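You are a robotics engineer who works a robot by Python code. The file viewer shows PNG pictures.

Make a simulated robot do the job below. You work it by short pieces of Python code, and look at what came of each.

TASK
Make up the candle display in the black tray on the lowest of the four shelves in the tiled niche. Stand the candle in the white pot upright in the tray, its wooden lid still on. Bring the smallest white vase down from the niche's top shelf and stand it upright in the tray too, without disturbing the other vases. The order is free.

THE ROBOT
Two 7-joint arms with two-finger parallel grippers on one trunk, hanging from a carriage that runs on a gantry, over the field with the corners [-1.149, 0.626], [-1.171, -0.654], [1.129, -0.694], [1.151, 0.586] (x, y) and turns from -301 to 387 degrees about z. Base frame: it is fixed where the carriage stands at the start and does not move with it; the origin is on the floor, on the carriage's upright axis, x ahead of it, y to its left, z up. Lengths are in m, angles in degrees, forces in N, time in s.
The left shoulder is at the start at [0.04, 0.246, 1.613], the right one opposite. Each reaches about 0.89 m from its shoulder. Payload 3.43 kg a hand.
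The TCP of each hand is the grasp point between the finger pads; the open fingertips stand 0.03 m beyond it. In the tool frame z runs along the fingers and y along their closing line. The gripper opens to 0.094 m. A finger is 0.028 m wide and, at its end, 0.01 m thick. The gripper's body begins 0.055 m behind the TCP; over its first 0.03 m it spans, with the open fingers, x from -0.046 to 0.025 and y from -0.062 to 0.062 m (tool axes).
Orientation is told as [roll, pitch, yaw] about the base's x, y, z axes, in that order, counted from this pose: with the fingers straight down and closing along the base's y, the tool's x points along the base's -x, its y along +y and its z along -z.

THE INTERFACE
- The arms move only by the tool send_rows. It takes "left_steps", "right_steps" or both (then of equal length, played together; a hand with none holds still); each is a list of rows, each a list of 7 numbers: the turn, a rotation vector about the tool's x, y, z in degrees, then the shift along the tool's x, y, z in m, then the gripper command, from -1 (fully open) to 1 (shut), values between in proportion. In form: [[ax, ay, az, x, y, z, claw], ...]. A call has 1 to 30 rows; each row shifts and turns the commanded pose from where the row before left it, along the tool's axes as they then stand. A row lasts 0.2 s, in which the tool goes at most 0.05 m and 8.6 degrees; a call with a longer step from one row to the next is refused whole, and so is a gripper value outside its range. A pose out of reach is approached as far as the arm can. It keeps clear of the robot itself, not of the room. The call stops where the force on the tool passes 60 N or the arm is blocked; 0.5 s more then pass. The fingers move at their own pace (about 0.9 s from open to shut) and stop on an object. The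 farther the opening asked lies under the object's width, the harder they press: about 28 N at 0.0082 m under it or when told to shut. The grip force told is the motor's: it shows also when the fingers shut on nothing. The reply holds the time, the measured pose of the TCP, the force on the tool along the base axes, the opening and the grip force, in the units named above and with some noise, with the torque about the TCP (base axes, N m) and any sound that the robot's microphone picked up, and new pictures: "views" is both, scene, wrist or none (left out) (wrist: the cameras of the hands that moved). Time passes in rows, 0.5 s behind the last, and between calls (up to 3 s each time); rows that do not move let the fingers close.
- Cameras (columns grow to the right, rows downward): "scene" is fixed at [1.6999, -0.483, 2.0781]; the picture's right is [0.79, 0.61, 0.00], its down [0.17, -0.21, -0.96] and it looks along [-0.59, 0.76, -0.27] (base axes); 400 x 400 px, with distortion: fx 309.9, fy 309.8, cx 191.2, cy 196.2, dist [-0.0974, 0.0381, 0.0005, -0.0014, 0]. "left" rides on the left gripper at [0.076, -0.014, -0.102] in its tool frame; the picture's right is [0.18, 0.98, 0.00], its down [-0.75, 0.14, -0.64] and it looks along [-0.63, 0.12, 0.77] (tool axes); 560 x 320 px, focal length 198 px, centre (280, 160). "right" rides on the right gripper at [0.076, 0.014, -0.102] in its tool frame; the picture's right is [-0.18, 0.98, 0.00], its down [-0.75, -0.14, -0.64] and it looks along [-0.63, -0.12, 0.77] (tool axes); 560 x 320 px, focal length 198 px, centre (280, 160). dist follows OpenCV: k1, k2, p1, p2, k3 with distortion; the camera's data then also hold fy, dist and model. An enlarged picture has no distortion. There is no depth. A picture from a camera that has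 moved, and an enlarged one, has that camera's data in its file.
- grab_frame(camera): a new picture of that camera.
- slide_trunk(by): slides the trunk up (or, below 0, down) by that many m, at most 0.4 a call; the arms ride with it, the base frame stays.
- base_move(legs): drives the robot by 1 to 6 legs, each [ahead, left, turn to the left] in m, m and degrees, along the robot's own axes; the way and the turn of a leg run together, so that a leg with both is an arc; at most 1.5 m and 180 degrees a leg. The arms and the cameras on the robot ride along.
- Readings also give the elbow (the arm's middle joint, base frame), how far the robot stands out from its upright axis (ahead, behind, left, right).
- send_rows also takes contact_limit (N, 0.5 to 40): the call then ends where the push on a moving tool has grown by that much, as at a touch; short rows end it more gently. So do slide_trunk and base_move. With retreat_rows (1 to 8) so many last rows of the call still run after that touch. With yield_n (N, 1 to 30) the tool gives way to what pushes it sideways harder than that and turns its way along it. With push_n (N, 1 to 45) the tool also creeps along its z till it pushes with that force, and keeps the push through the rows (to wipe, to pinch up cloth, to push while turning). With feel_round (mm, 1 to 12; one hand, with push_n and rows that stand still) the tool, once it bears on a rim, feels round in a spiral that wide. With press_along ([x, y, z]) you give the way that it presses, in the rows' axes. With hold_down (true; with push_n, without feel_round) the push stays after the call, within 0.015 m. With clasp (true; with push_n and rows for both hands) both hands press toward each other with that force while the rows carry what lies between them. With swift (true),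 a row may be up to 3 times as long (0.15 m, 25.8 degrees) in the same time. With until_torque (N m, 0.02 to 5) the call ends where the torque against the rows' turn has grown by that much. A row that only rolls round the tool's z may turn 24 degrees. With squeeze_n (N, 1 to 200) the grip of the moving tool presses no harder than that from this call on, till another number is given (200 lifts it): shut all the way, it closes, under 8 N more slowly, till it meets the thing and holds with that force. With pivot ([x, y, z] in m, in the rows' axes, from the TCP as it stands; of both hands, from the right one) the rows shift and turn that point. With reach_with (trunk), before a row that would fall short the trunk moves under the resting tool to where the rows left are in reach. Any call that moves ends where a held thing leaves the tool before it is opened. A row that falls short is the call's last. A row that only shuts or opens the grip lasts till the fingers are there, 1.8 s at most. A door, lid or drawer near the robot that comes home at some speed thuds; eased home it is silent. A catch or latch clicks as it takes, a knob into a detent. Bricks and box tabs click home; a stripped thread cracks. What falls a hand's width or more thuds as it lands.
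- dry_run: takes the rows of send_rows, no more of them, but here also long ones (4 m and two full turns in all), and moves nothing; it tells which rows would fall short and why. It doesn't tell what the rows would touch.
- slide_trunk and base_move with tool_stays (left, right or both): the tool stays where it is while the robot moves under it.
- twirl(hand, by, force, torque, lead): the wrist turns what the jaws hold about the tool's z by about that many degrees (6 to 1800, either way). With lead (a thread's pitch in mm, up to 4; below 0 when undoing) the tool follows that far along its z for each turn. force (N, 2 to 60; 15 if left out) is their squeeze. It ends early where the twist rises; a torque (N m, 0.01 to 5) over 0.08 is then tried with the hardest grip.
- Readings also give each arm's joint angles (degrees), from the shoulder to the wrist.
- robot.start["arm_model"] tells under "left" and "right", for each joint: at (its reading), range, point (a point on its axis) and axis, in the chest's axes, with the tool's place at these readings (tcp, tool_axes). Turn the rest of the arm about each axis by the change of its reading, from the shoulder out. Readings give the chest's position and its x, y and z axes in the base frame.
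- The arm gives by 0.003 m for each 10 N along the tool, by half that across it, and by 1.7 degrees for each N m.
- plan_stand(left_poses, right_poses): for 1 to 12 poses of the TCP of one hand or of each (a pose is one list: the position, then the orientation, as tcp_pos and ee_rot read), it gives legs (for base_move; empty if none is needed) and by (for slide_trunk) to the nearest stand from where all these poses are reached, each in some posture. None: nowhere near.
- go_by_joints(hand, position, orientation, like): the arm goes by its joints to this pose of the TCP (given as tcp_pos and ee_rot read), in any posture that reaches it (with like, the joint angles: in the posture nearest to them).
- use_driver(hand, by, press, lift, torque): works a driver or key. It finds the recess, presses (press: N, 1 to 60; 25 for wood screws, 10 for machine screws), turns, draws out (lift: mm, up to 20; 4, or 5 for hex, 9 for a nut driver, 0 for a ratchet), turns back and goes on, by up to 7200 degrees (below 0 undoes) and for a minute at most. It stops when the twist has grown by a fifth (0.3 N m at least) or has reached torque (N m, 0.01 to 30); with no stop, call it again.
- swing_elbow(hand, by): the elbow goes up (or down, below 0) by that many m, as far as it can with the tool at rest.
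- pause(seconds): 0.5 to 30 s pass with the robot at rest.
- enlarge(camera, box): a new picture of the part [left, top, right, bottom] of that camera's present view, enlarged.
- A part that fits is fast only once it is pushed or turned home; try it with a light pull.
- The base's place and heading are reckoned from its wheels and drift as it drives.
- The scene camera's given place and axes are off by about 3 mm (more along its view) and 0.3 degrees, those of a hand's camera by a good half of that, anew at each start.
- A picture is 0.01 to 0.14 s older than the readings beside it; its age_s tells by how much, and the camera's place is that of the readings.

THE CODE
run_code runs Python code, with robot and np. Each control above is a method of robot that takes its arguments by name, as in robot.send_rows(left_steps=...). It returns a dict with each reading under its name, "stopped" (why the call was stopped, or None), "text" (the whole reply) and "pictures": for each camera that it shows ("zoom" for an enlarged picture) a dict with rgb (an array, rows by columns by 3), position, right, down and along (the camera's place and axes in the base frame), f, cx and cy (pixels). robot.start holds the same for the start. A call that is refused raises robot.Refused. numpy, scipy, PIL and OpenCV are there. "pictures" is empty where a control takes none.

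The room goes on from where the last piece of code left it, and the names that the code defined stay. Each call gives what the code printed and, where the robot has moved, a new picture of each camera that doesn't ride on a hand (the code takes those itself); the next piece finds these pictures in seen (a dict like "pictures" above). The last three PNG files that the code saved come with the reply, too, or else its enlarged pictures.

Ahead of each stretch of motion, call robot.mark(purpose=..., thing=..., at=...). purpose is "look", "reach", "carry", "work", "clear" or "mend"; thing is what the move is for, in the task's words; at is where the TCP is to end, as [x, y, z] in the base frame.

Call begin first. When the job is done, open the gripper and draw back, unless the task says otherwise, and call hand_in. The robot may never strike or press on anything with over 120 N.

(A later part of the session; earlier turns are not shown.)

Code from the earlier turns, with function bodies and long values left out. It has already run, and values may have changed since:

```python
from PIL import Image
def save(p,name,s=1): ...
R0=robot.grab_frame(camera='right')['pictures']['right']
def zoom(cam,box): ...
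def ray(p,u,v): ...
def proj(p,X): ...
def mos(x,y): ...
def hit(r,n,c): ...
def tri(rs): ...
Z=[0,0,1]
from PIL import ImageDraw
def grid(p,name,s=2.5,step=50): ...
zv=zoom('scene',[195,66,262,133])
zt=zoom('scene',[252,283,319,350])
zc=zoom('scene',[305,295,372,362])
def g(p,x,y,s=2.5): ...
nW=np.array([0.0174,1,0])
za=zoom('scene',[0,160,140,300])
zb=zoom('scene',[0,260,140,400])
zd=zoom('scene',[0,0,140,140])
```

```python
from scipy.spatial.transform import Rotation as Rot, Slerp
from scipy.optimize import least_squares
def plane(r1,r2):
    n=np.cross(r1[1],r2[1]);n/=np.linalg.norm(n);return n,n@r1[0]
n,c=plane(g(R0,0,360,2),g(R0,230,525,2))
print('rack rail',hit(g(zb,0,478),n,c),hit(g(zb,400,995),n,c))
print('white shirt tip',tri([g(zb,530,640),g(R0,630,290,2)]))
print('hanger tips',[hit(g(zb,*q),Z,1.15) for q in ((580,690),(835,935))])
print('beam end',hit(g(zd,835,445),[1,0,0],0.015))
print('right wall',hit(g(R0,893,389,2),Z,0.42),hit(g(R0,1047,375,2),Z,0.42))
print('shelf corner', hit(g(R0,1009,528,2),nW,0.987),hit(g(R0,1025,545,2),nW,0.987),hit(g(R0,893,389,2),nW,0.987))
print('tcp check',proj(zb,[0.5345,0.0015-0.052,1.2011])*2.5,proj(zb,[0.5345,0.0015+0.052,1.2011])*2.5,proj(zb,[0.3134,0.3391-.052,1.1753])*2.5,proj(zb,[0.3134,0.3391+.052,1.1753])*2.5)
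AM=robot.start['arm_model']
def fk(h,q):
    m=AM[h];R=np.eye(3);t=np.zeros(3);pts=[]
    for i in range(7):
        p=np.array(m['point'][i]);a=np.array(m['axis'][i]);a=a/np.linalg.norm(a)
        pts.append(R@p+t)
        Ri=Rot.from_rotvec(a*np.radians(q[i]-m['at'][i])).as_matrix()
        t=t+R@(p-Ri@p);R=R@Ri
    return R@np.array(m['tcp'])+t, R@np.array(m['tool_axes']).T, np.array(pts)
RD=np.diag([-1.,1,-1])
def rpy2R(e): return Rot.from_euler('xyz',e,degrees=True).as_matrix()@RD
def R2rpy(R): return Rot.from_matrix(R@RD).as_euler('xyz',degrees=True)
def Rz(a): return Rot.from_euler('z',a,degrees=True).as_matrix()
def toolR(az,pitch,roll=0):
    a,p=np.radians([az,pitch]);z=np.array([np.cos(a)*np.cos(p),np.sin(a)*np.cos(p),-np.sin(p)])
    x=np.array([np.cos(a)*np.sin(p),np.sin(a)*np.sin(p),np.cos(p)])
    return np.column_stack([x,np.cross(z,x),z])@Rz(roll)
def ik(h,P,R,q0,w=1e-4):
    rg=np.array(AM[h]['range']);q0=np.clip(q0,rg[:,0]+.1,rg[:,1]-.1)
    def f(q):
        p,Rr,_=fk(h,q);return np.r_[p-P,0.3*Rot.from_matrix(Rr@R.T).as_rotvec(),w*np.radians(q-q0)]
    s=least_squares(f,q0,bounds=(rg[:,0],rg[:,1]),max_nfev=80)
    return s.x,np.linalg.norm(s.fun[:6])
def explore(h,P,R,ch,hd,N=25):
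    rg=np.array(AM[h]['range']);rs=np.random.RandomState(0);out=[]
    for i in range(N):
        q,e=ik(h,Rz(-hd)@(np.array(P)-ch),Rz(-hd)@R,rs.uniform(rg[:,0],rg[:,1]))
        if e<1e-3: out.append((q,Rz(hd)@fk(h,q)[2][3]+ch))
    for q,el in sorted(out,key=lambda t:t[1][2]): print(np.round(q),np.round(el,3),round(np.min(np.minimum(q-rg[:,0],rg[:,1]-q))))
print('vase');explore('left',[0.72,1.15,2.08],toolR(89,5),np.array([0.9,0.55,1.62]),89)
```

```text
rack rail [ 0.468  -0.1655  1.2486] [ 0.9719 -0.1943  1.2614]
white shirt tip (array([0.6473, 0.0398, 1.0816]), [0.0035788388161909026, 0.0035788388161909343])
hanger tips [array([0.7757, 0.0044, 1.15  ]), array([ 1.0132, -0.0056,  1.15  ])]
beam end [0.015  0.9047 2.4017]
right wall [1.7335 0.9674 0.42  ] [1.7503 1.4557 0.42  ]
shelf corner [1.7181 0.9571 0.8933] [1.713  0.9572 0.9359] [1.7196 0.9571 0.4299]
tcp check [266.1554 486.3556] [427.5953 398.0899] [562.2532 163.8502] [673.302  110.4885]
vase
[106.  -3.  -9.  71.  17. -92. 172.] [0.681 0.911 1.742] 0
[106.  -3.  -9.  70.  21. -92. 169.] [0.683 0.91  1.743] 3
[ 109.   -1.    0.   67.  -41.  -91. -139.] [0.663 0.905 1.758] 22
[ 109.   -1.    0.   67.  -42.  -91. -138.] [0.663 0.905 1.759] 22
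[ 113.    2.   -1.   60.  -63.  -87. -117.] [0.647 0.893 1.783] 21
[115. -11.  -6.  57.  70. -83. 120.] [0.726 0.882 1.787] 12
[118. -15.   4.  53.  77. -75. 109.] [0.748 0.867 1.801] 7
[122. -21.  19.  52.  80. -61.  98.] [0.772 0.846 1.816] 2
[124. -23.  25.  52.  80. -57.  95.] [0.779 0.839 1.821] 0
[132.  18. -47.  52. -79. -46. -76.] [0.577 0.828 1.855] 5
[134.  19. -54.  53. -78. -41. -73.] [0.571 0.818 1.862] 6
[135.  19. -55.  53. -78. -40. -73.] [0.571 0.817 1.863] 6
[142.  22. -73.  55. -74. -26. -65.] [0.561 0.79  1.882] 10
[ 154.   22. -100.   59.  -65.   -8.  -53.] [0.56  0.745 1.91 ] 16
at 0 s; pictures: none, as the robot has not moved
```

```python
r=robot.dry_run(right_steps=[[0,0,0,0,0,-0.1,-1]]);print(r)
print('back edge',hit(g(zv,300,783),Z,2.0173),'frame',hit(g(zv,335,783),Z,2.0173),hit(g(zv,990,803),Z,2.0173))
def armpts(h,q,ch,hd):
    p,R,pts=fk(h,q);W=lambda x:Rz(hd)@x+ch
    chain=[W(pts[1]),W(pts[3]),W(pts[4]),W(pts[5]),W(pts[6])]
    return np.vstack([np.linspace(chain[i],chain[i+1],12) for i in range(4)])
def shelfdist(P):
    d=9
    for zt_ in (0.937,1.297,1.657,2.017):
        dy=np.maximum(0,0.987-P@nW);dz=np.maximum(0,np.maximum(P[:,2]-zt_,zt_-0.044-P[:,2]))
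        d=min(d,np.hypot(dy,dz).min())
    return d
def explore(h,P,R,ch,hd,N=20,show=True):
    rg=np.array(AM[h]['range']);rs=np.random.RandomState(0);out=[];ch=np.array(ch)
    for i in range(N):
        q,e=ik(h,Rz(-hd)@(np.array(P)-ch),Rz(-hd)@R,rs.uniform(rg[:,0],rg[:,1]))
        if e<1e-3: out.append((q,Rz(hd)@fk(h,q)[2][3]+ch,np.min(np.minimum(q-rg[:,0],rg[:,1]-q)),shelfdist(armpts(h,q,ch,hd))))
    out.sort(key=lambda t:t[1][2])
    if show:
        for q,el,m,d in out: print(np.round(q),np.round(el,3),round(m),round(d,3))
    return out
for ch,hd in (([0.45,0.55,1.62],89),([0.55,0.55,1.62],110),([0.4,0.55,1.62],110)):
  for pit in (10,25):
    print(ch,hd,pit);explore('right',[0.70,1.17,2.10],toolR(87,pit),ch,hd,14)
```

```text
{'stopped': None, 'text': 'right hand would fall short: row 1 (row 1: joint 6 at its end (1 is at the shoulder); short by 0.048 m and 0.0 degrees; another posture of the arm reaches the last pose; with reach_with the robot looks for a place from which the rows are in reach)', 'right hand would fall short': 'row 1 (row 1: joint 6 at its end (1 is at the shoulder); short by 0.048 m and 0.0 degrees; another posture of the arm reaches the last pose; with reach_with the robot looks for a place from which the rows are in reach)', 'pictures': {}}
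back edge [0.4124 1.4647 2.0173] frame [0.4264 1.4756 2.0173] [0.8307 1.3781 2.0173]
[0.45, 0.55, 1.62] 89 10
[114.  -1.  -4.  55.  15. -89. 170.] [0.694 0.882 1.787] 2 0.021
[ 117.    4.   -1.   51.  -34.  -87. -147.] [0.723 0.873 1.8  ] 25 0.026
[ 117.    4.   -2.   50.  -37.  -86. -144.] [0.725 0.871 1.803] 27 0.027
[ 123.    7.   -7.   42.  -54.  -80. -125.] [0.741 0.851 1.828] 30 0.044
[ 135.   12.  -36.   28.  -70.  -54. -101.] [0.754 0.803 1.876] 14 0.088
[138.  12. -44.  27. -71. -47. -97.] [0.752 0.794 1.884] 13 0.097
[139. -14.  46.  25.  71. -40.  99.] [0.638 0.791 1.885] 9 0.101
[139.  12. -47.  26. -71. -44. -96.] [0.751 0.791 1.886] 13 0.101
[148.  12. -87.  27. -70. -10. -76.] [0.74  0.762 1.908] 14 0.106
[166. -12. 147.  50.  35.  30.  35.] [0.643 0.695 1.938] 0 0.106
[0.45, 0.55, 1.62] 89 25
[131.  -2.  -3.  25.  12. -91. 172.] [0.689 0.821 1.865] 0 0.055
[132.  -3.  -3.  22.  18. -89. 166.] [0.684 0.815 1.871] 6 0.058
[ 133.    1.   -2.   21.  -20.  -89. -160.] [0.708 0.812 1.874] 12 0.061
[ 134.    2.   -2.   19.  -23.  -88. -158.] [0.71  0.806 1.879] 14 0.064
[ 134.    2.   -2.   18.  -23.  -88. -157.] [0.71  0.806 1.879] 15 0.064
[140.  -4.   1.   8.  26. -82. 159.] [0.677 0.781 1.898] 6 0.077
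[0.55, 0.55, 1.62] 110 10
[ 115.   18.  -25.   70.   25. -104.  171.] [0.755 0.971 1.782] 1 0.0
[ 114.   13.   -7.   69.  -31. -104. -147.] [0.739 0.969 1.783] 11 0.0
[ 114.   13.   -7.   69.  -33. -104. -146.] [0.739 0.969 1.784] 11 0.0
[ 119.   18.  -34.   64.   50. -105.  151.] [0.755 0.96  1.8  ] 10 0.0
[ 122.   10.    2.   56.  -72. -107. -113.] [0.735 0.944 1.821] 8 0.0
[ 125.   10.    3.   49.  -84. -107. -102.] [0.739 0.931 1.838] 0 0.0
[159.  24. -99.  49. -84. -19. -59.] [0.832 0.824 1.918] 0 0.106
[159.  24. -99.  49. -84. -19. -59.] [0.832 0.824 1.918] 0 0.106
[159.  24. -99.  49. -84. -19. -59.] [0.832 0.824 1.918] 0 0.106
[170. -23. 123.  67.  41.  28.  41.] [0.641 0.703 1.934] 0 0.107
[0.55, 0.55, 1.62] 110 25
[ 124.   13.  -25.   52.   21. -111.  172.] [0.741 0.938 1.83 ] 0 0.001
[ 125.   13.  -26.   51.   24. -111.  169.] [0.741 0.937 1.832] 3 0.001
[ 124.   11.   -7.   51.  -26. -111. -151.] [0.734 0.936 1.832] 4 0.001
[ 124.   10.   -7.   50.  -28. -112. -150.] [0.734 0.935 1.833] 3 0.001
[ 131.    9.    1.   38.  -57. -111. -125.] [0.741 0.909 1.862] 4 0.013
[ 143.   11.  -11.   16.  -72.  -98. -107.] [0.765 0.857 1.905] 12 0.048
[165.  -6. 129.  35.  59.  54.  58.] [0.719 0.769 1.942] 5 0.119
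[166.  -7. 131.  39.  54.  55.  53.] [0.714 0.76  1.944] 4 0.121
[0.4, 0.55, 1.62] 110 10
[ 115.   26.  -12.   70.   22. -103.  157.] [0.66  0.971 1.777] 12 0.0
[ 118.   21.    8.   65.  -47. -104. -149.] [0.647 0.963 1.794] 11 0.0
[ 121.   27.  -24.   62.   57. -105.  130.] [0.663 0.956 1.801] 10 0.0
[ 125.   21.   12.   54.  -75. -106. -126.] [0.654 0.942 1.824] 9 0.0
[ 128.   22.   11.   49.  -84. -106. -117.] [0.662 0.931 1.836] 0 0.003
[162.  39. -94.  49. -84. -21. -75.] [0.765 0.822 1.887] 0 0.103
[ -6. 144.  54.  56. -73.   1. -64.] [0.768 0.776 1.907] 3 0.106
[ -3. 146.  47.  57. -70.   5. -61.] [0.766 0.764 1.912] 1 0.106
[ -1. 147.  43.  58. -68.   8. -59.] [0.765 0.757 1.915] 0 0.106
[ -1. 147.  43.  58. -67.   8. -59.] [0.765 0.757 1.915] 0 0.106
[ -1. 147.  42.  58. -67.   8. -59.] [0.764 0.757 1.915] 0 0.106
[170. -11. 112.  64.  51.  22.  33.] [0.562 0.727 1.951] 0 0.106
[0.4, 0.55, 1.62] 110 25
[ 125.   24.  -12.   54.    4. -111.  172.] [0.659 0.941 1.824] 0 0.001
[ 126.   24.  -17.   53.   18. -111.  161.] [0.66  0.938 1.827] 4 0.001
[ 128.   21.    2.   48.  -37. -111. -156.] [0.656 0.93  1.838] 4 0.004
[ 134.   21.    5.   37.  -58. -111. -137.] [0.666 0.907 1.861] 4 0.013
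[ 147.   24.  -11.   16.  -72.  -96. -120.] [0.693 0.852 1.899] 12 0.051
[168.   6. 125.  35.  61.  53.  46.] [0.646 0.772 1.944] 2 0.119
[169.   5. 126.  37.  58.  53.  44.] [0.643 0.768 1.945] 1 0.12
at 0 s; pictures: scene
```

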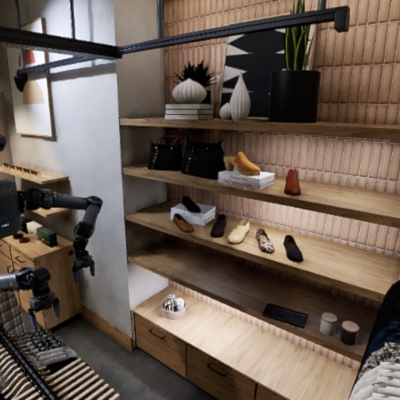

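```python
for ch in ([1.1,0.30,1.28],):
    for P,az in (([1.43,0.86,1.05],84),([1.446,1.032,0.99],84),([1.275,1.025,0.995],92)):
        print(ch,P);explore('right',P,toolR(az,15),ch,89,14)
print(robot.plan_stand(right_poses=[list(np.r_[[1.446,1.032,0.99],R2rpy(toolR(84,15))]),list(np.r_[[1.275,1.025,0.995],R2rpy(toolR(92,15))])])['text'])
print(robot.plan_stand(right_poses=[list(np.r_[[0.70,1.17,2.10],R2rpy(toolR(87,15))])])['text'])
```

```text
[1.1, 0.3, 1.28] [1.43, 0.86, 1.05]
[  -2.    4.    9.  122.   -7.  -45. -172.] [1.375 0.354 0.941] 0 0.275
[  -2.    4.    9.  122.   -7.  -45. -172.] [1.375 0.354 0.941] 0 0.275
[  3. -17.  23. 122. -18. -47. 172.] [1.261 0.384 0.954] 0 0.275
[  -3.   17.    1.  123.   -0.  -45. -162.] [1.447 0.347 0.955] 10 0.275
[   6.   53.  -27.  122.   19.  -47. -134.] [1.611 0.38  1.07 ] 22 0.275
[  13.   61.  -39.  122.   23.  -48. -128.] [1.633 0.397 1.107] 22 0.275
[  18.   63.  -45.  122.   24.  -49. -125.] [1.641 0.406 1.124] 22 0.275
[  26.   67.  -55.  122.   26.  -50. -122.] [1.649 0.417 1.146] 22 0.275
[1.1, 0.3, 1.28] [1.446, 1.032, 0.99]
[  23.    9.    2.   81.   -2.  -29. -172.] [1.401 0.492 0.983] 0 0.106
[ 24.  -3.  16.  81.  -6. -30. 172.] [1.339 0.502 0.984] 0 0.106
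[  24.   21.  -13.   81.    3.  -29. -156.] [1.463 0.491 1.   ] 16 0.106
[  26.   27.  -23.   81.    5.  -29. -146.] [1.495 0.494 1.018] 26 0.106
[  32.   36.  -38.   81.    9.  -31. -132.] [1.535 0.505 1.053] 40 0.106
[  34.   38.  -42.   81.    9.  -31. -129.] [1.544 0.508 1.062] 43 0.106
[  35.   39.  -43.   81.   10.  -31. -128.] [1.546 0.509 1.065] 44 0.106
[  35.   39.  -45.   81.   10.  -31. -127.] [1.548 0.51  1.068] 45 0.106
[  72.   48. -104.   80.   16.  -37.  -88.] [1.583 0.566 1.197] 43 0.106
[ 95. -23. 139.  81. -10. -47.  55.] [1.239 0.658 1.282] 0 0.106
[  98.   36. -147.   81.   15.  -43.  -54.] [1.537 0.617 1.292] 0 0.106
[ 98. -19. 147.  81.  -8. -48.  45.] [1.261 0.664 1.302] 0 0.106
[1.1, 0.3, 1.28] [1.275, 1.025, 0.995]
[ 21.  -8.  -4.  84.   6. -30. 172.] [1.3   0.486 0.978] 0 0.116
[  23.    4.  -18.   84.   10.  -32. -172.] [1.364 0.495 0.98 ] 0 0.116
[  24.    7.  -21.   84.   11.  -32. -169.] [1.378 0.499 0.983] 3 0.116
[ 22. -23.  14.  84.  -0. -29. 153.] [1.224 0.486 1.001] 0 0.116
[  35.   24.  -47.   84.   16.  -37. -141.] [1.47  0.535 1.033] 31 0.116
[  38.   26.  -51.   84.   17.  -37. -137.] [1.479 0.541 1.043] 35 0.116
[  41.   28.  -57.   83.   17.  -38. -132.] [1.489 0.548 1.056] 40 0.116
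[  43.   30.  -60.   83.   17.  -39. -129.] [1.496 0.554 1.065] 43 0.116
[  48.   32.  -69.   83.   18.  -40. -121.] [1.508 0.566 1.088] 51 0.116
[  49.   33.  -70.   83.   18.  -40. -121.] [1.509 0.566 1.089] 51 0.116
[ 100.   19. -147.   84.    5.  -51.  -42.] [1.445 0.66  1.312] 0 0.116
legs: [[0.9657, 0.5862, 0.0], [0.0, 0.0, 30.0]]
by: -0.5
legs: [[0.3723, 0.5965, 0.0], [0.0, 0.0, 90.0]]
by: 0.0
at 0 s; pictures: scene
```

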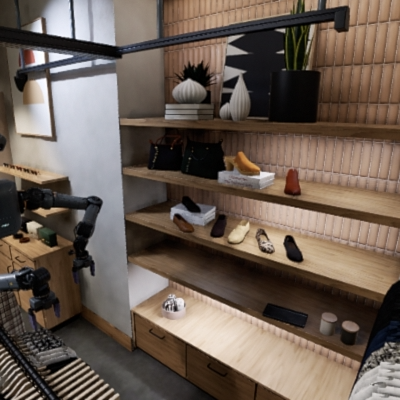

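```python
S=robot.start
def rep(r,h='right'):
    global S
    S=r
    print('stopped',r['stopped'],'t',r['clock'])
    for k in ('tcp_pos','ee_rot','contact_force','ft_torque','gripper_width','grasp_force','joint angles','elbow'):
        if h+'_'+k in r: print(' ',k,r[h+'_'+k])
    for k in r:
        if not k.startswith(('left_','right_')) and k not in('stopped','clock','text','pictures'): print(' ',k,r[k])
    return r
robot.mark(purpose='reach',thing='candle in the white pot',at=[1.446,1.032,0.99])
r=rep(robot.base_move(legs=[[0.42,0.08,45],[0.32,-0.568,44]]))
```

```text
stopped None t 6.0
  tcp_pos [1.0127, 0.825, 1.231]
  ee_rot [0.0, 0.1, 87.7]
  contact_force [-0.1, -0.3, 0.3]
  ft_torque [-0.01, -0.03, -0.01]
  gripper_width 0.0943
  grasp_force 0.0
  joint angles [29.4, -11.4, -28.9, 76.9, 15.7, -108.5, 15.5]
  elbow [1.1672, 0.509, 1.3382]
  trunk travel left (down, up) [-0.766, 0.015]
  robot x, y, heading [0.9905, 0.2923, 87.5]
  stands out [0.582, 0.094, 0.635, 0.314]
  chest position [0.9927, 0.2904, 1.6131]
  chest axes [[0.0406, 0.9992, -0.0001], [-0.9992, 0.0406, 0.0], [0.0, 0.0001, 1.0]]
at 6 s; pictures: scene
```

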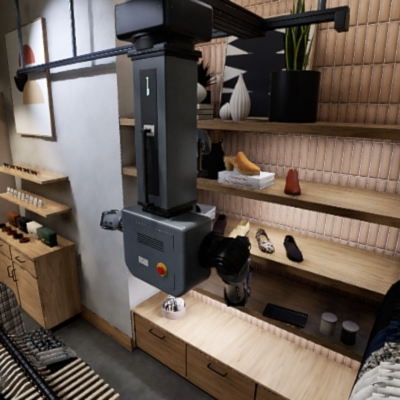

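```python
def chest():
    ax=np.array(S['chest axes']);return np.array(S['chest position']),np.degrees(np.arctan2(ax[0,1],ax[0,0]))
def simjoint(h,P,R,like):
    ch,hd=chest();q0=np.array(S[h+'_joint angles'])
    q1,e=ik(h,Rz(-hd)@(np.array(P)-ch),Rz(-hd)@R,np.array(like,float));print('q1',np.round(q1),e)
    for t in np.linspace(0,1,11):
        q=q0+(q1-q0)*t;p,Rr,pts=fk(h,q);p=Rz(hd)@p+ch;Rr=Rz(hd)@Rr
        body=np.array([p+Rr@np.array(v) for v in ([0,.06,.03],[0,-.06,.03],[.1,0,-.1],[-.046,.06,-.055],[-.046,-.06,-.055])])
        print(round(t,1),np.round(p,3),'z',np.round(Rr[:,2],2),'el',np.round(Rz(hd)@pts[3]+ch,3),'maxy',round(body[:,1].max(),3),round(armpts(h,q,ch,hd)[:,1].max(),3))
    return q1
q1=simjoint('right',[1.425,0.84,1.38],toolR(84,15),[30,50,-35,95,15,-30,-128])
R1=robot.grab_frame(camera='right')['pictures']['right'];grid(R1,'a.png',2)
```

```text
q1 [  12.   77.  -39.  117.   16.  -36. -108.] 5.202984381561004e-08
0.0 [1.013 0.825 1.232] z [ 0.  0. -1.] el [1.166 0.509 1.34 ] maxy 0.873 0.825
0.1 [1.087 0.852 1.214] z [ 0.09  0.15 -0.98] el [1.217 0.502 1.327] maxy 0.896 0.831
0.2 [1.161 0.871 1.207] z [ 0.18  0.29 -0.94] el [1.269 0.492 1.32 ] maxy 0.915 0.832
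0.3 [1.229 0.884 1.213] z [ 0.27  0.42 -0.86] el [1.32  0.477 1.322] maxy 0.924 0.827
0.4 [1.29  0.891 1.227] z [ 0.34  0.54 -0.77] el [1.369 0.461 1.331] maxy 0.94 0.818
0.5 [1.341 0.893 1.25 ] z [ 0.39  0.65 -0.66] el [1.415 0.442 1.347] maxy 0.949 0.805
0.6 [1.381 0.89  1.277] z [ 0.39  0.74 -0.54] el [1.457 0.422 1.371] maxy 0.949 0.79
0.7 [1.408 0.883 1.306] z [ 0.37  0.82 -0.44] el [1.494 0.402 1.402] maxy 0.941 0.772
0.8 [1.424 0.872 1.334] z [ 0.31  0.89 -0.35] el [1.525 0.383 1.439] maxy 0.926 0.753
0.9 [1.429 0.858 1.359] z [ 0.21  0.93 -0.29] el [1.55  0.366 1.48 ] maxy 0.904 0.732
1.0 [1.425 0.84  1.38 ] z [ 0.1   0.96 -0.26] el [1.568 0.351 1.526] maxy 0.875 0.71
at 6 s; pictures: a.png
```

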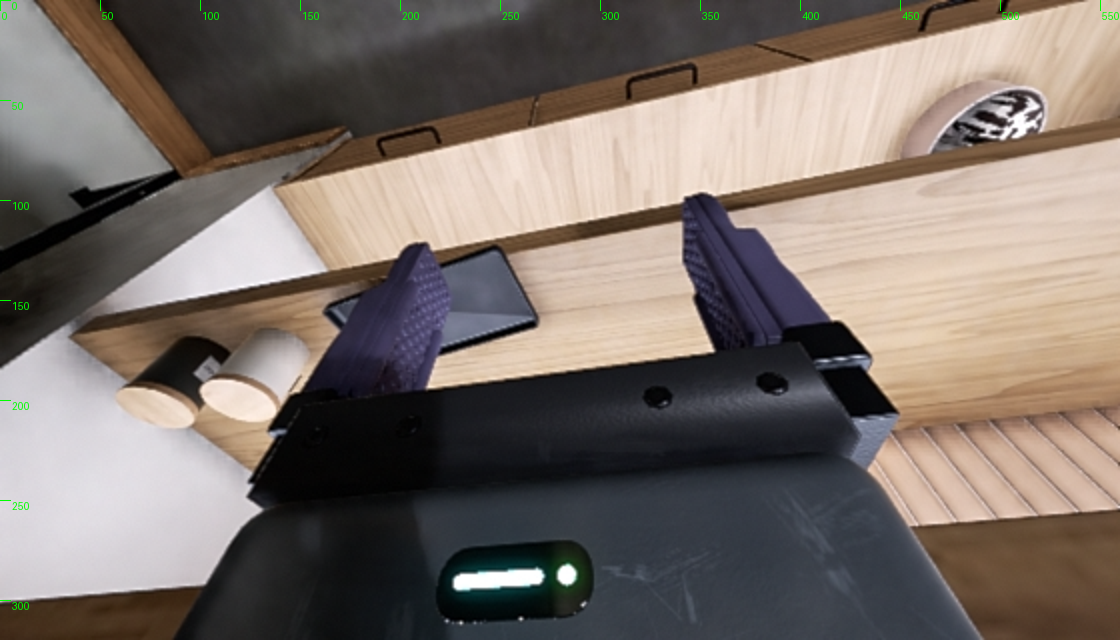

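```python
print('lid white',tri([g(zc,355,325),g(R1,240,399,2)]),'dark',tri([g(zc,666,463),g(R1,156,406,2)]))
print('tray FL',tri([g(zt,153,438),g(R1,500,246,2)]),'BL',tri([g(zt,236,288),g(R1,539,325,2)]),'FR',tri([g(zt,775,641),g(R1,323,312,2)]))
def cur(h='right'): return np.array(S[h+'_tcp_pos']),rpy2R(S[h+'_ee_rot'])
def mkrows(poses,claw,start=None,h='right'):
    p,R=start if start is not None else cur(h);rows=[]
    for i,(p2,R2) in enumerate(poses):
        c=claw[i] if hasattr(claw,'__len__') else claw
        rows.append([float(x) for x in np.r_[np.degrees(Rot.from_matrix(R.T@R2).as_rotvec()),R.T@(p2-p),c]]);p,R=p2,R2
    return rows
def resample(path,ds=0.04,da=8.0,ease=True):
    # path: dense list of (p,R)
    P=np.array([p for p,_ in path]);RR=Rot.from_matrix(np.array([R for _,R in path]))
    c=np.maximum(np.linalg.norm(np.diff(P,axis=0),axis=1)/ds,np.degrees((RR[:-1].inv()*RR[1:]).magnitude())/da)+1e-9
    s=np.r_[0,np.cumsum(c)];T=s[-1]
    n=max(1,int(np.ceil(T+(1.0 if ease else 0))));w=np.ones(n)
    if ease and n>2: w[0]=w[-1]=0.5
    u=np.minimum(np.cumsum(w)/w.sum()*T,T);sl=Slerp(s,RR)
    return [(np.array([np.interp(x,s,P[:,k]) for k in range(3)]),sl(x).as_matrix()) for x in u]
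ch,hd=chest();q0=np.array(S['right_joint angles']);p0,Rr0=cur()
Pt=np.array([1.425,0.84,1.38]);Rt=toolR(84,15)
path=[(p0,Rr0)]
for t in np.linspace(0,1,41)[1:]:
    _,Rr,_=fk('right',q0+(q1-q0)*t);path.append((p0+(Pt-p0)*t,Rz(hd)@Rr))
path[-1]=(Pt,Rt)
rows=mkrows(resample(path,0.045,8.3),-1);print(len(rows));print(robot.dry_run(right_steps=rows)['text'])
```

```text
lid white (array([1.4486, 1.0288, 1.0349]), [0.001725337243216797, 0.0017253372432164565]) dark (array([1.5572, 1.0175, 1.0347]), [0.001765860006635618, 0.001765860006635685])
tray FL (array([1.1051, 0.9406, 0.9626]), [0.0027012896978097565, 0.0027012896978099708]) BL (array([1.0914, 1.0539, 0.9643]), [0.0010674789513965125, 0.0010674789513966632]) FR (array([1.342 , 0.9781, 0.9605]), [0.001117728012801553, 0.0011177280128012086])
24
every row is in reach
at 6 s; pictures: scene
```

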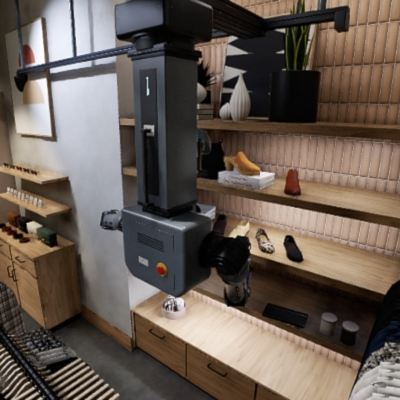

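```python
Pt=np.array([1.427,0.84,1.29])
path=[(p0+(Pt-p0)*i/40,R) for i,(_,R) in enumerate(path)]
rows=mkrows(resample(path,0.045,8.3),-1);d=robot.dry_run(right_steps=rows)['text'];print(d)
if d.startswith('every'):
    r=rep(robot.send_rows(right_steps=rows,views='wrist'));R2=r['pictures']['right'];grid(R2,'a.png',2)
    if r['stopped'] is None:
        r=rep(robot.slide_trunk(by=-0.25))
        R3=robot.grab_frame(camera='right')['pictures']['right'];grid(R3,'b.png',2)
```

```text
every row is in reach
stopped None t 11.4
  tcp_pos [1.4269, 0.8388, 1.2922]
  ee_rot [0.0, 74.9, -96.0]
  contact_force [-0.1, 0.0, 0.2]
  ft_torque [-0.04, 0.01, -0.01]
  gripper_width 0.0943
  grasp_force 0.0
  joint angles [88.7, 66.5, -144.3, 105.3, 45.3, -37.8, -95.0]
  elbow [1.5484, 0.4604, 1.5873]
  right joints allow a turn about the tool's z of [280.0, -70.0]
  trunk travel left (down, up) [-0.766, 0.015]
  robot x, y, heading [0.9908, 0.2924, 87.5]
  stands out [0.602, 0.094, 0.635, 0.629]
  chest position [0.9931, 0.2906, 1.6129]
  chest axes [[0.0405, 0.9992, 0.0], [-0.9992, 0.0405, 0.0001], [0.0001, 0.0, 1.0]]
stopped None t 15.0
  tcp_pos [1.4258, 0.8391, 1.0416]
  ee_rot [-0.4, 74.9, -96.5]
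  contact_force [-0.6, -0.9, 0.0]
  ft_torque [0.03, 0.03, -0.01]
  gripper_width 0.0943
  grasp_force 0.2
  joint angles [88.8, 66.5, -144.3, 105.4, 45.3, -37.9, -94.9]
  elbow [1.5481, 0.4587, 1.3346]
  trunk travel left (down, up) [-0.516, 0.265]
  robot x, y, heading [0.9908, 0.2924, 87.5]
  stands out [0.602, 0.094, 0.635, 0.629]
  chest position [0.9925, 0.291, 1.3622]
  chest axes [[0.0405, 0.9992, 0.0], [-0.9992, 0.0405, 0.0], [0.0, 0.0, 1.0]]
at 15 s; pictures: scene, a.png, b.png
```

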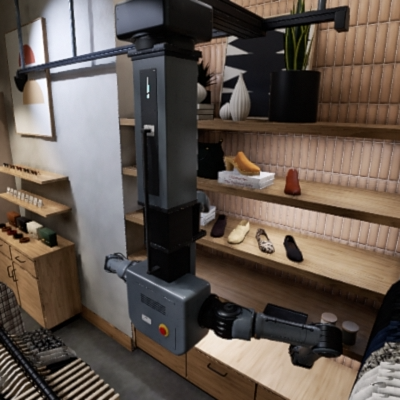

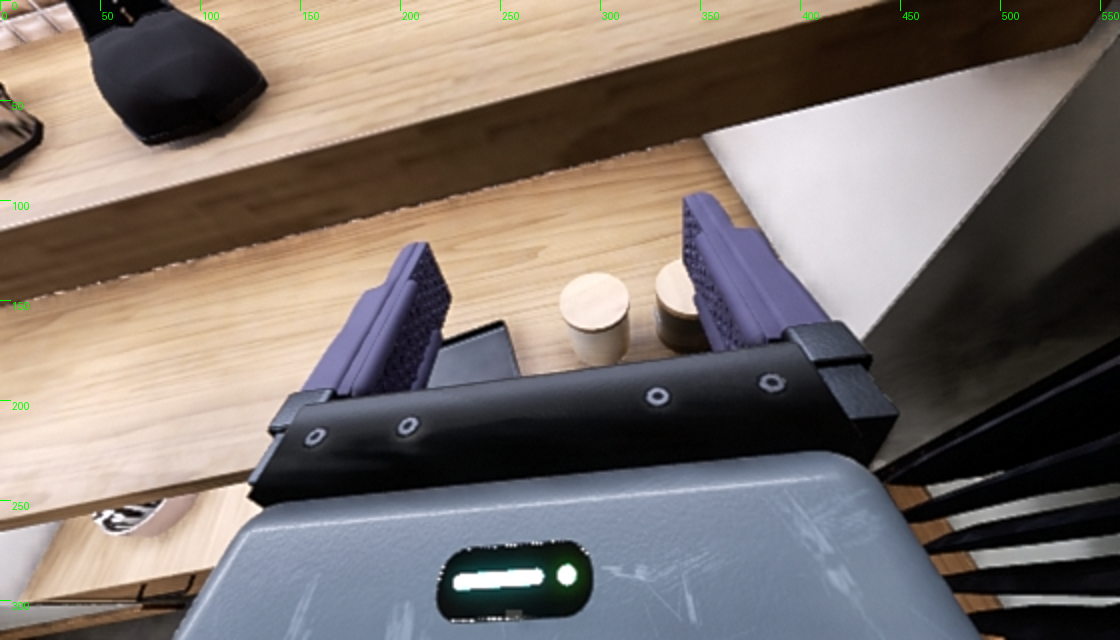

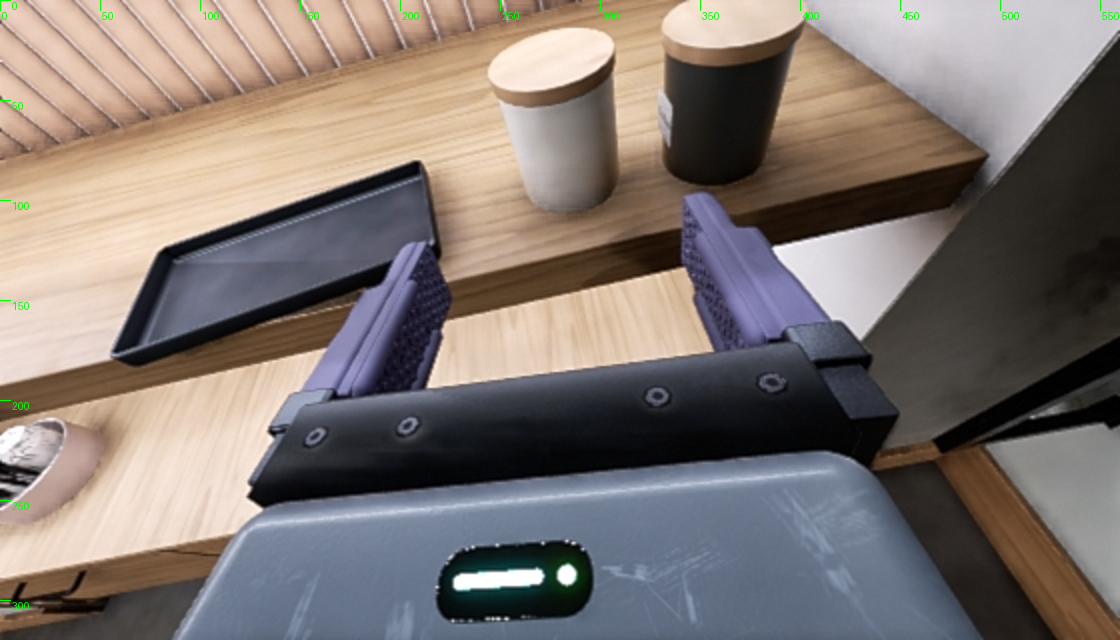

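```python
print('lid',tri([g(R2,594,301,2),g(R3,551,61,2)]),tri([g(R2,594,301,2),g(R3,551,61,2),g(R1,240,399,2)]))
print('tray BR',tri([g(R2,505,320,2),g(R3,422,160,2)]),'FL',tri([g(R1,500,246,2),g(R3,109,355,2)]),'BL',tri([g(R1,539,325,2),g(R3,160,248,2)]))
Z3=zoom('right',[225,0,345,120]);Z4=zoom('right',[45,65,235,195]);print(Z3['rgb'].shape,Z4['rgb'].shape)
def circ(c,r,n=72): a=np.linspace(0,2*np.pi,n);return np.c_[c[0]+r*np.cos(a),c[1]+r*np.sin(a),np.full(n,c[2])]
def over(p,name,curves,s=2):
    im=Image.fromarray(p['rgb']);im=im.resize((int(im.width*s),int(im.height*s)),Image.BICUBIC);d=ImageDraw.Draw(im)
    for c in curves:
        for X in c:
            u,v=proj(p,X)*s;d.ellipse([u-1,v-1,u+1,v+1],fill=(0,255,0))
    im.save(name)
cc=[1.449,1.029]
over(Z3,'a.png',[circ(cc+[1.033],0.04),circ(cc+[0.938],0.038)]);grid(Z4,'b.png',2)
```

```text
lid (array([1.4483, 1.0336, 1.033 ]), [0.000853849395450393, 0.0008538493954504192]) (array([1.4482, 1.0296, 1.0347]), [0.002395149860460985, 0.0006941731189461972, 0.0021393533241921793])
tray BR (array([1.3258, 1.092 , 0.961 ]), [0.0006117874483835454, 0.0006117874483835745]) FL (array([1.1056, 0.9445, 0.9597]), [0.004335800124982865, 0.004335800124983313]) BL (array([1.0925, 1.0577, 0.9614]), [0.0021605719583774534, 0.0021605719583776186])
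(320, 560, 3) (320, 560, 3)
at 15 s; pictures: a.png, b.png
```

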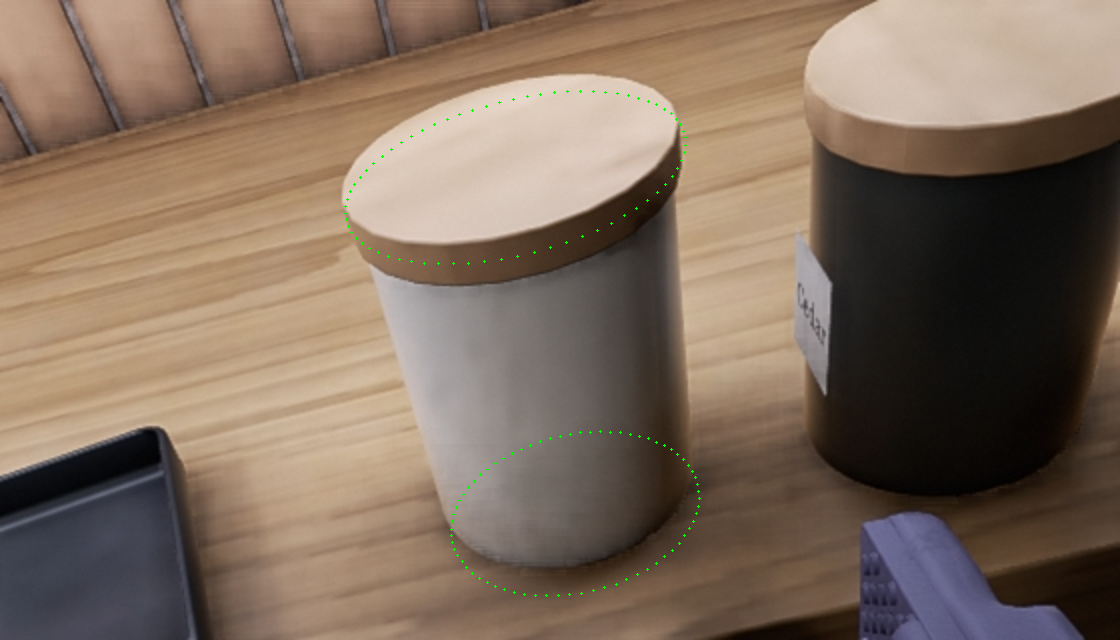

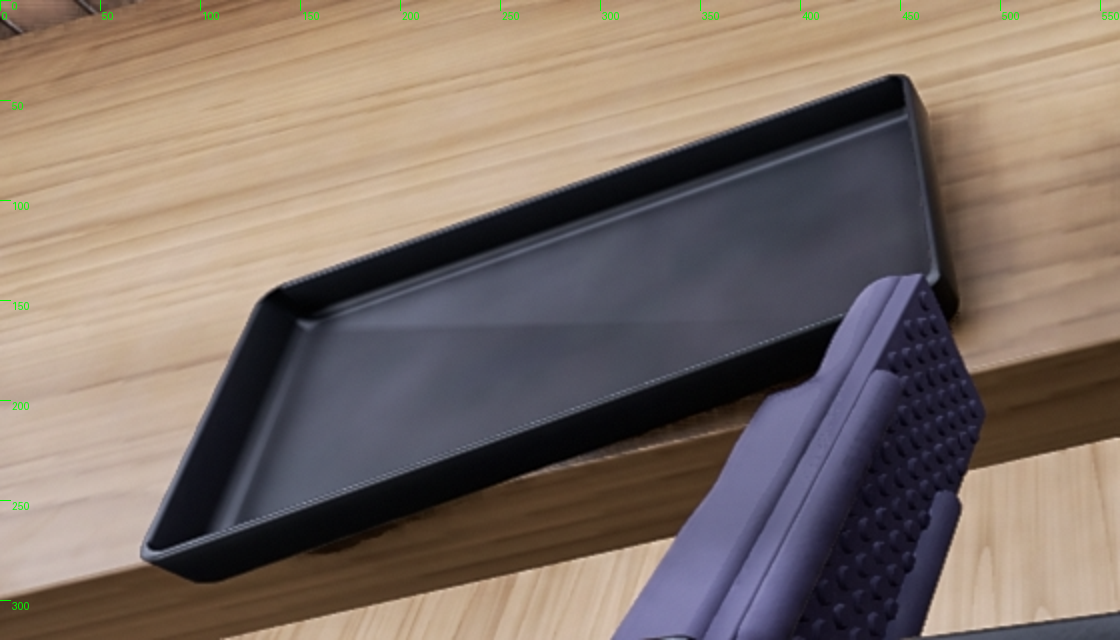

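```python
def line(wps,h='right',start=None):
    p,R=start if start is not None else cur(h);path=[(p,R)]
    for p2,R2 in wps:
        p2=np.array(p2,float);rv=Rot.from_matrix(R.T@R2).as_rotvec()
        for t in np.linspace(0,1,21)[1:]: path.append((p+(p2-p)*t,R@Rot.from_rotvec(rv*t).as_matrix()))
        p,R=p2,R2
    return path
def move(wps,claw,ds=0.04,da=8,**kw):
    rows=mkrows(resample(line(wps),ds,da),claw);d=robot.dry_run(right_steps=rows)['text']
    if not d.startswith('every'): raise Exception(d)
    return rep(robot.send_rows(right_steps=rows,views='wrist',**kw))
def dirn(a): return np.array([np.cos(np.radians(a)),np.sin(np.radians(a)),0])
Rc=toolR(81,15);Cc=np.array([1.4483,1.034,0.987]);Gc=Cc-0.008*dirn(81)
r=move([(Gc-0.055*Rc[:,2],Rc)],-0.92,ds=0.035);R4=r['pictures']['right']
cc=[1.4483,1.034];p,R=cur()
tips=[p+R@np.array([x,y*S['right_gripper_width']/2,0.03]) for y in (-1,1) for x in np.linspace(-0.014,0.014,8)]
Z5=zoom('right',[170,0,450,170])
over(Z5,'a.png',[circ(cc+[1.036],0.04),circ(cc+[0.94],0.037),tips]);grid(R4,'b.png',2)
```

```text
stopped None t 16.6
  tcp_pos [1.4394, 0.9737, 1.0007]
  ee_rot [-0.6, 75.1, -99.3]
  contact_force [0.1, 0.4, -0.3]
  ft_torque [0.0, 0.02, 0.02]
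  gripper_width 0.0902
  grasp_force 0.0
  joint angles [71.4, 50.5, -119.5, 73.1, 27.9, -31.1, -80.5]
  elbow [1.4915, 0.5283, 1.2742]
  right joints allow a turn about the tool's z of [360.0, -110.0]
  trunk travel left (down, up) [-0.516, 0.265]
  robot x, y, heading [0.9908, 0.2924, 87.5]
  stands out [0.74, 0.094, 0.635, 0.568]
  chest position [0.9925, 0.2909, 1.3623]
  chest axes [[0.0406, 0.9992, 0.0], [-0.9992, 0.0406, 0.0], [0.0, 0.0, 1.0]]
at 17 s; pictures: scene, a.png, b.png
```

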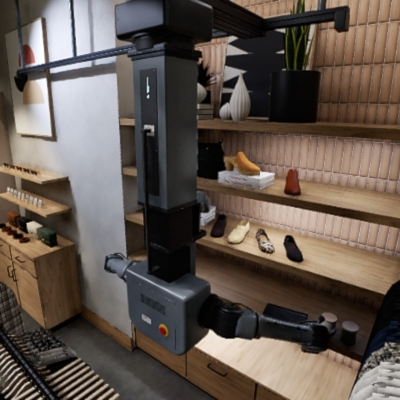

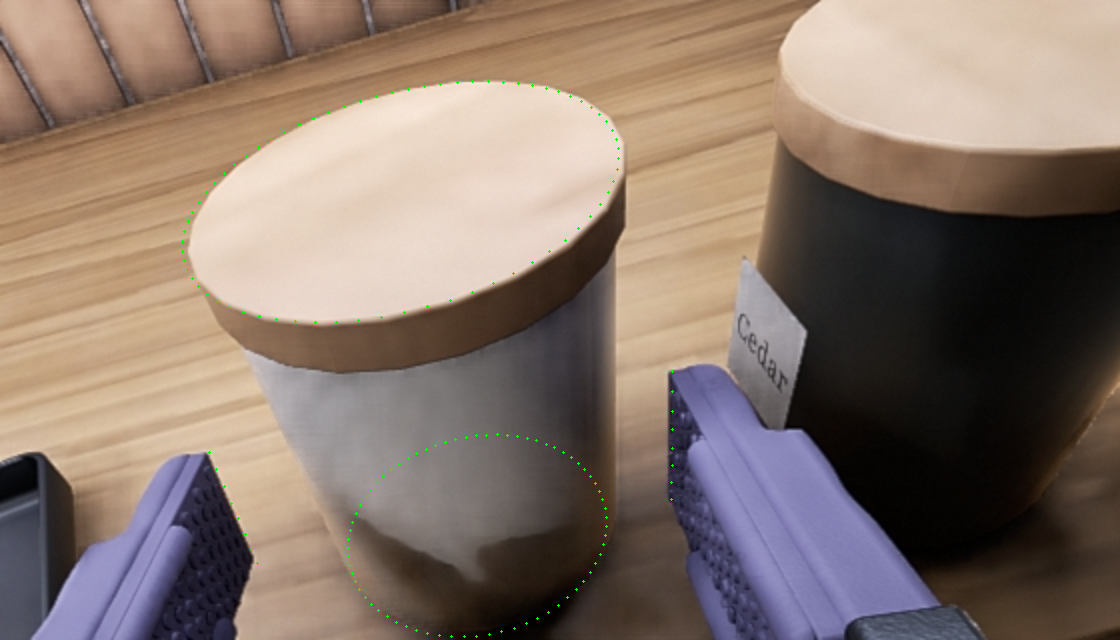

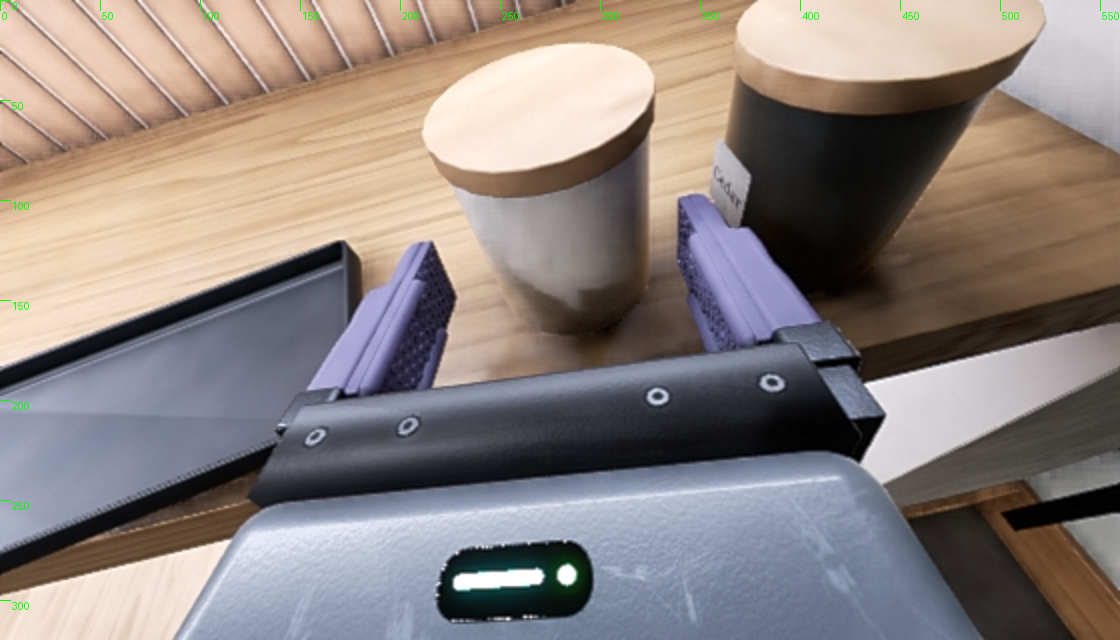

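```python
Cc=np.array([1.4495,1.034,0.987]);Gc=Cc-0.007*dirn(81)
robot.mark(purpose='reach',thing='candle in the white pot',at=[float(x) for x in Gc])
rows=mkrows(resample(line([(Gc,Rc)]),0.018),-0.92)+[[0,0,0,0,0,0,-0.92],[0,0,0,0,0,0,1]]
r=rep(robot.send_rows(right_steps=rows,views='wrist'));R5=r['pictures']['right']
over(R5,'a.png',[circ([1.449,1.034,1.036],0.04)])
```

```text
stopped None t 19.0
  tcp_pos [1.4499, 1.0271, 0.9894]
  ee_rot [0.6, 75.2, -98.5]
  contact_force [1.2, -0.5, 2.0]
  ft_torque [-0.03, 0.0, 0.02]
  gripper_width 0.0799
  grasp_force 28.8
  joint angles [68.5, 41.6, -116.0, 55.8, 22.5, -24.5, -74.8]
  elbow [1.4522, 0.5563, 1.2499]
  right joints allow a turn about the tool's z of [360.0, -120.0]
  trunk travel left (down, up) [-0.516, 0.265]
  robot x, y, heading [0.9908, 0.2924, 87.5]
  stands out [0.793, 0.094, 0.635, 0.528]
  chest position [0.9928, 0.2912, 1.3623]
  chest axes [[0.0405, 0.9992, 0.0003], [-0.9992, 0.0405, -0.0003], [-0.0003, -0.0003, 1.0]]
at 19 s; pictures: scene, a.png
```

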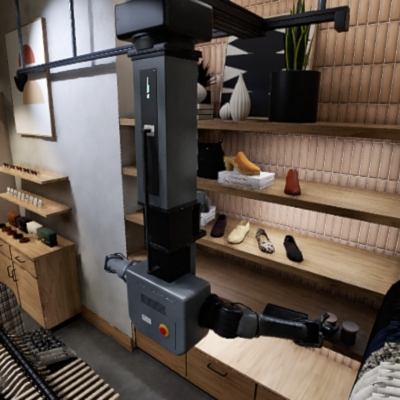

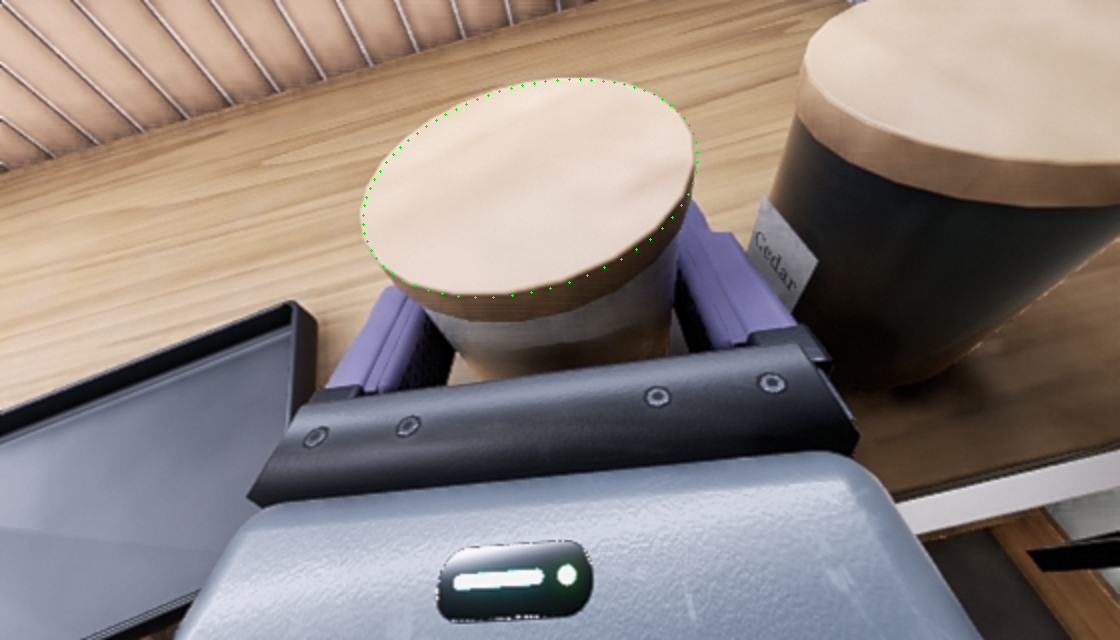

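```python
X,e=tri([g(R2,505,320,2),g(R3,422,160,2),g(R4,345,239,2),g(R5,295,299,2)]);print('BR',X,e)
print([hit(g(Z4,*q,2),Z,X[2]) for q in ((136,561),(265,292),(909,69),(938,280))])
TC=np.array([1.2165,1.020,0.941]);TD=dirn(8.2)
Cp=TC+0.060*TD;Rp=toolR(88,15)
Gp=np.r_[Cp[:2],0.989]-0.007*dirn(88)
def bez(pts,R0,R1,n=60):
    pts=np.array(pts,float);rv=Rot.from_matrix(R0.T@R1).as_rotvec();out=[]
    for t in np.linspace(0,1,n):
        q=pts
        while len(q)>1: q=q[:-1]*(1-t)+q[1:]*t
        out.append((q[0],R0@Rot.from_rotvec(rv*(3*t*t-2*t**3)).as_matrix()))
    return out
def run(path,claw,ds=0.03,da=8,extra=[],**kw):
    rows=mkrows(resample(path,ds,da),claw)+extra;d=robot.dry_run(right_steps=rows)['text']
    if not d.startswith('every'): raise Exception(d)
    return rep(robot.send_rows(right_steps=rows,views='wrist',**kw))
up=np.array([0,0,1.]);p,R=cur()
robot.mark(purpose='carry',thing='candle in the white pot',at=[float(x) for x in Gp+0.004*up])
r=run(bez([p,p+0.07*up,p+0.06*up,Gp+0.06*up,Gp+0.06*up,Gp+0.028*up],R,Rp),1,ds=0.02,extra=[[0,0,0,0,0,0,1]])
R6=r['pictures']['right'];p,R=cur()
def rect(c,d,a,b,z):
    n=np.array([-d[1],d[0],0]);c=np.r_[c[:2],z];k=[c+d*a*i+n*b*j for i,j in((-1,-1),(1,-1),(1,1),(-1,1),(-1,-1))]
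    return np.vstack([np.linspace(k[i],k[i+1],25) for i in range(4)])
over(R6,'a.png',[circ(p+0.007*dirn(88)+0.047*up,0.04),rect(TC,TD,0.12,0.059,0.96)])
```

```text
BR [1.326  1.0915 0.963 ] [0.0010941770642406104, 0.0016595754719906362, 0.0002855341226090834, 0.002140292833525001]
[array([1.1091, 0.9444, 0.963 ]), array([1.094 , 1.0579, 0.963 ]), array([1.3272, 1.0916, 0.963 ]), array([1.3421, 0.9773, 0.963 ])]
stopped None t 22.2
  tcp_pos [1.2739, 1.0214, 1.0142]
  ee_rot [-0.1, 74.8, -92.0]
  contact_force [-0.2, -0.1, -5.0]
  ft_torque [-0.04, 0.03, 0.01]
  gripper_width 0.0799
  grasp_force 27.5
  joint angles [73.1, 35.5, -116.8, 71.9, 21.5, -37.7, -81.2]
  elbow [1.4277, 0.5866, 1.2652]
  right joints allow a turn about the tool's z of [360.0, -120.0]
  trunk travel left (down, up) [-0.516, 0.265]
  robot x, y, heading [0.9908, 0.2924, 87.5]
  stands out [0.775, 0.094, 0.635, 0.502]
  chest position [0.9924, 0.2908, 1.3626]
  chest axes [[0.0405, 0.9992, -0.0002], [-0.9992, 0.0405, 0.0001], [0.0002, 0.0002, 1.0]]
at 22 s; pictures: scene, a.png
```

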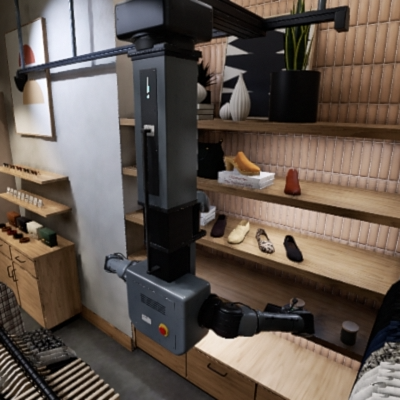

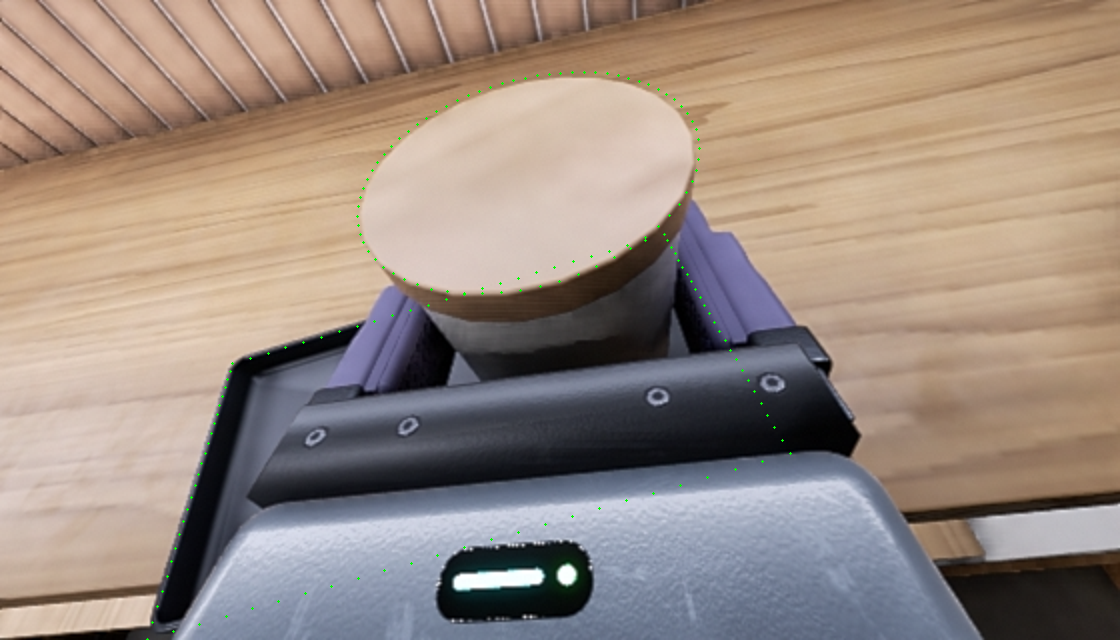

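```python
p,R=cur()
zsq=[1.008,1.002,0.998,0.996,0.994,0.992,0.990,0.988,0.986]
poses=[(np.array([1.2762,1.0215,z]),Rp) for z in zsq]
r=rep(robot.send_rows(right_steps=mkrows(poses,1),contact_limit=4.0,views='wrist'));R7=r['pictures']['right'];p,R=cur()
over(R7,'a.png',[circ(p+0.007*dirn(88)+0.047*up,0.04),rect(TC,TD,0.12,0.059,0.96)])
```

```text
stopped stopped in row 8 (right hand): the force on the tool changed by as much as was asked; the commanded pose now lies on the row's line, as far along as the tool got t 24.4
  tcp_pos [1.2751, 1.0195, 0.9931]
  ee_rot [0.3, 75.0, -91.7]
  contact_force [-0.5, -0.1, -3.2]
  ft_torque [0.0, -0.05, 0.0]
  gripper_width 0.0799
  grasp_force 27.6
  joint angles [70.9, 34.0, -117.3, 68.3, 23.4, -36.4, -81.0]
  elbow [1.4155, 0.5884, 1.2546]
  right joints allow a turn about the tool's z of [360.0, -120.0]
  trunk travel left (down, up) [-0.517, 0.264]
  robot x, y, heading [0.9908, 0.2924, 87.5]
  stands out [0.775, 0.094, 0.635, 0.494]
  chest position [0.9925, 0.2908, 1.3626]
  chest axes [[0.0405, 0.9992, -0.0002], [-0.9992, 0.0405, 0.0001], [0.0001, 0.0002, 1.0]]
  stopped in row 8 (right hand) the force on the tool changed by as much as was asked; the commanded pose now lies on the row's line, as far along as the tool got
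at 24 s; pictures: scene, a.png
```

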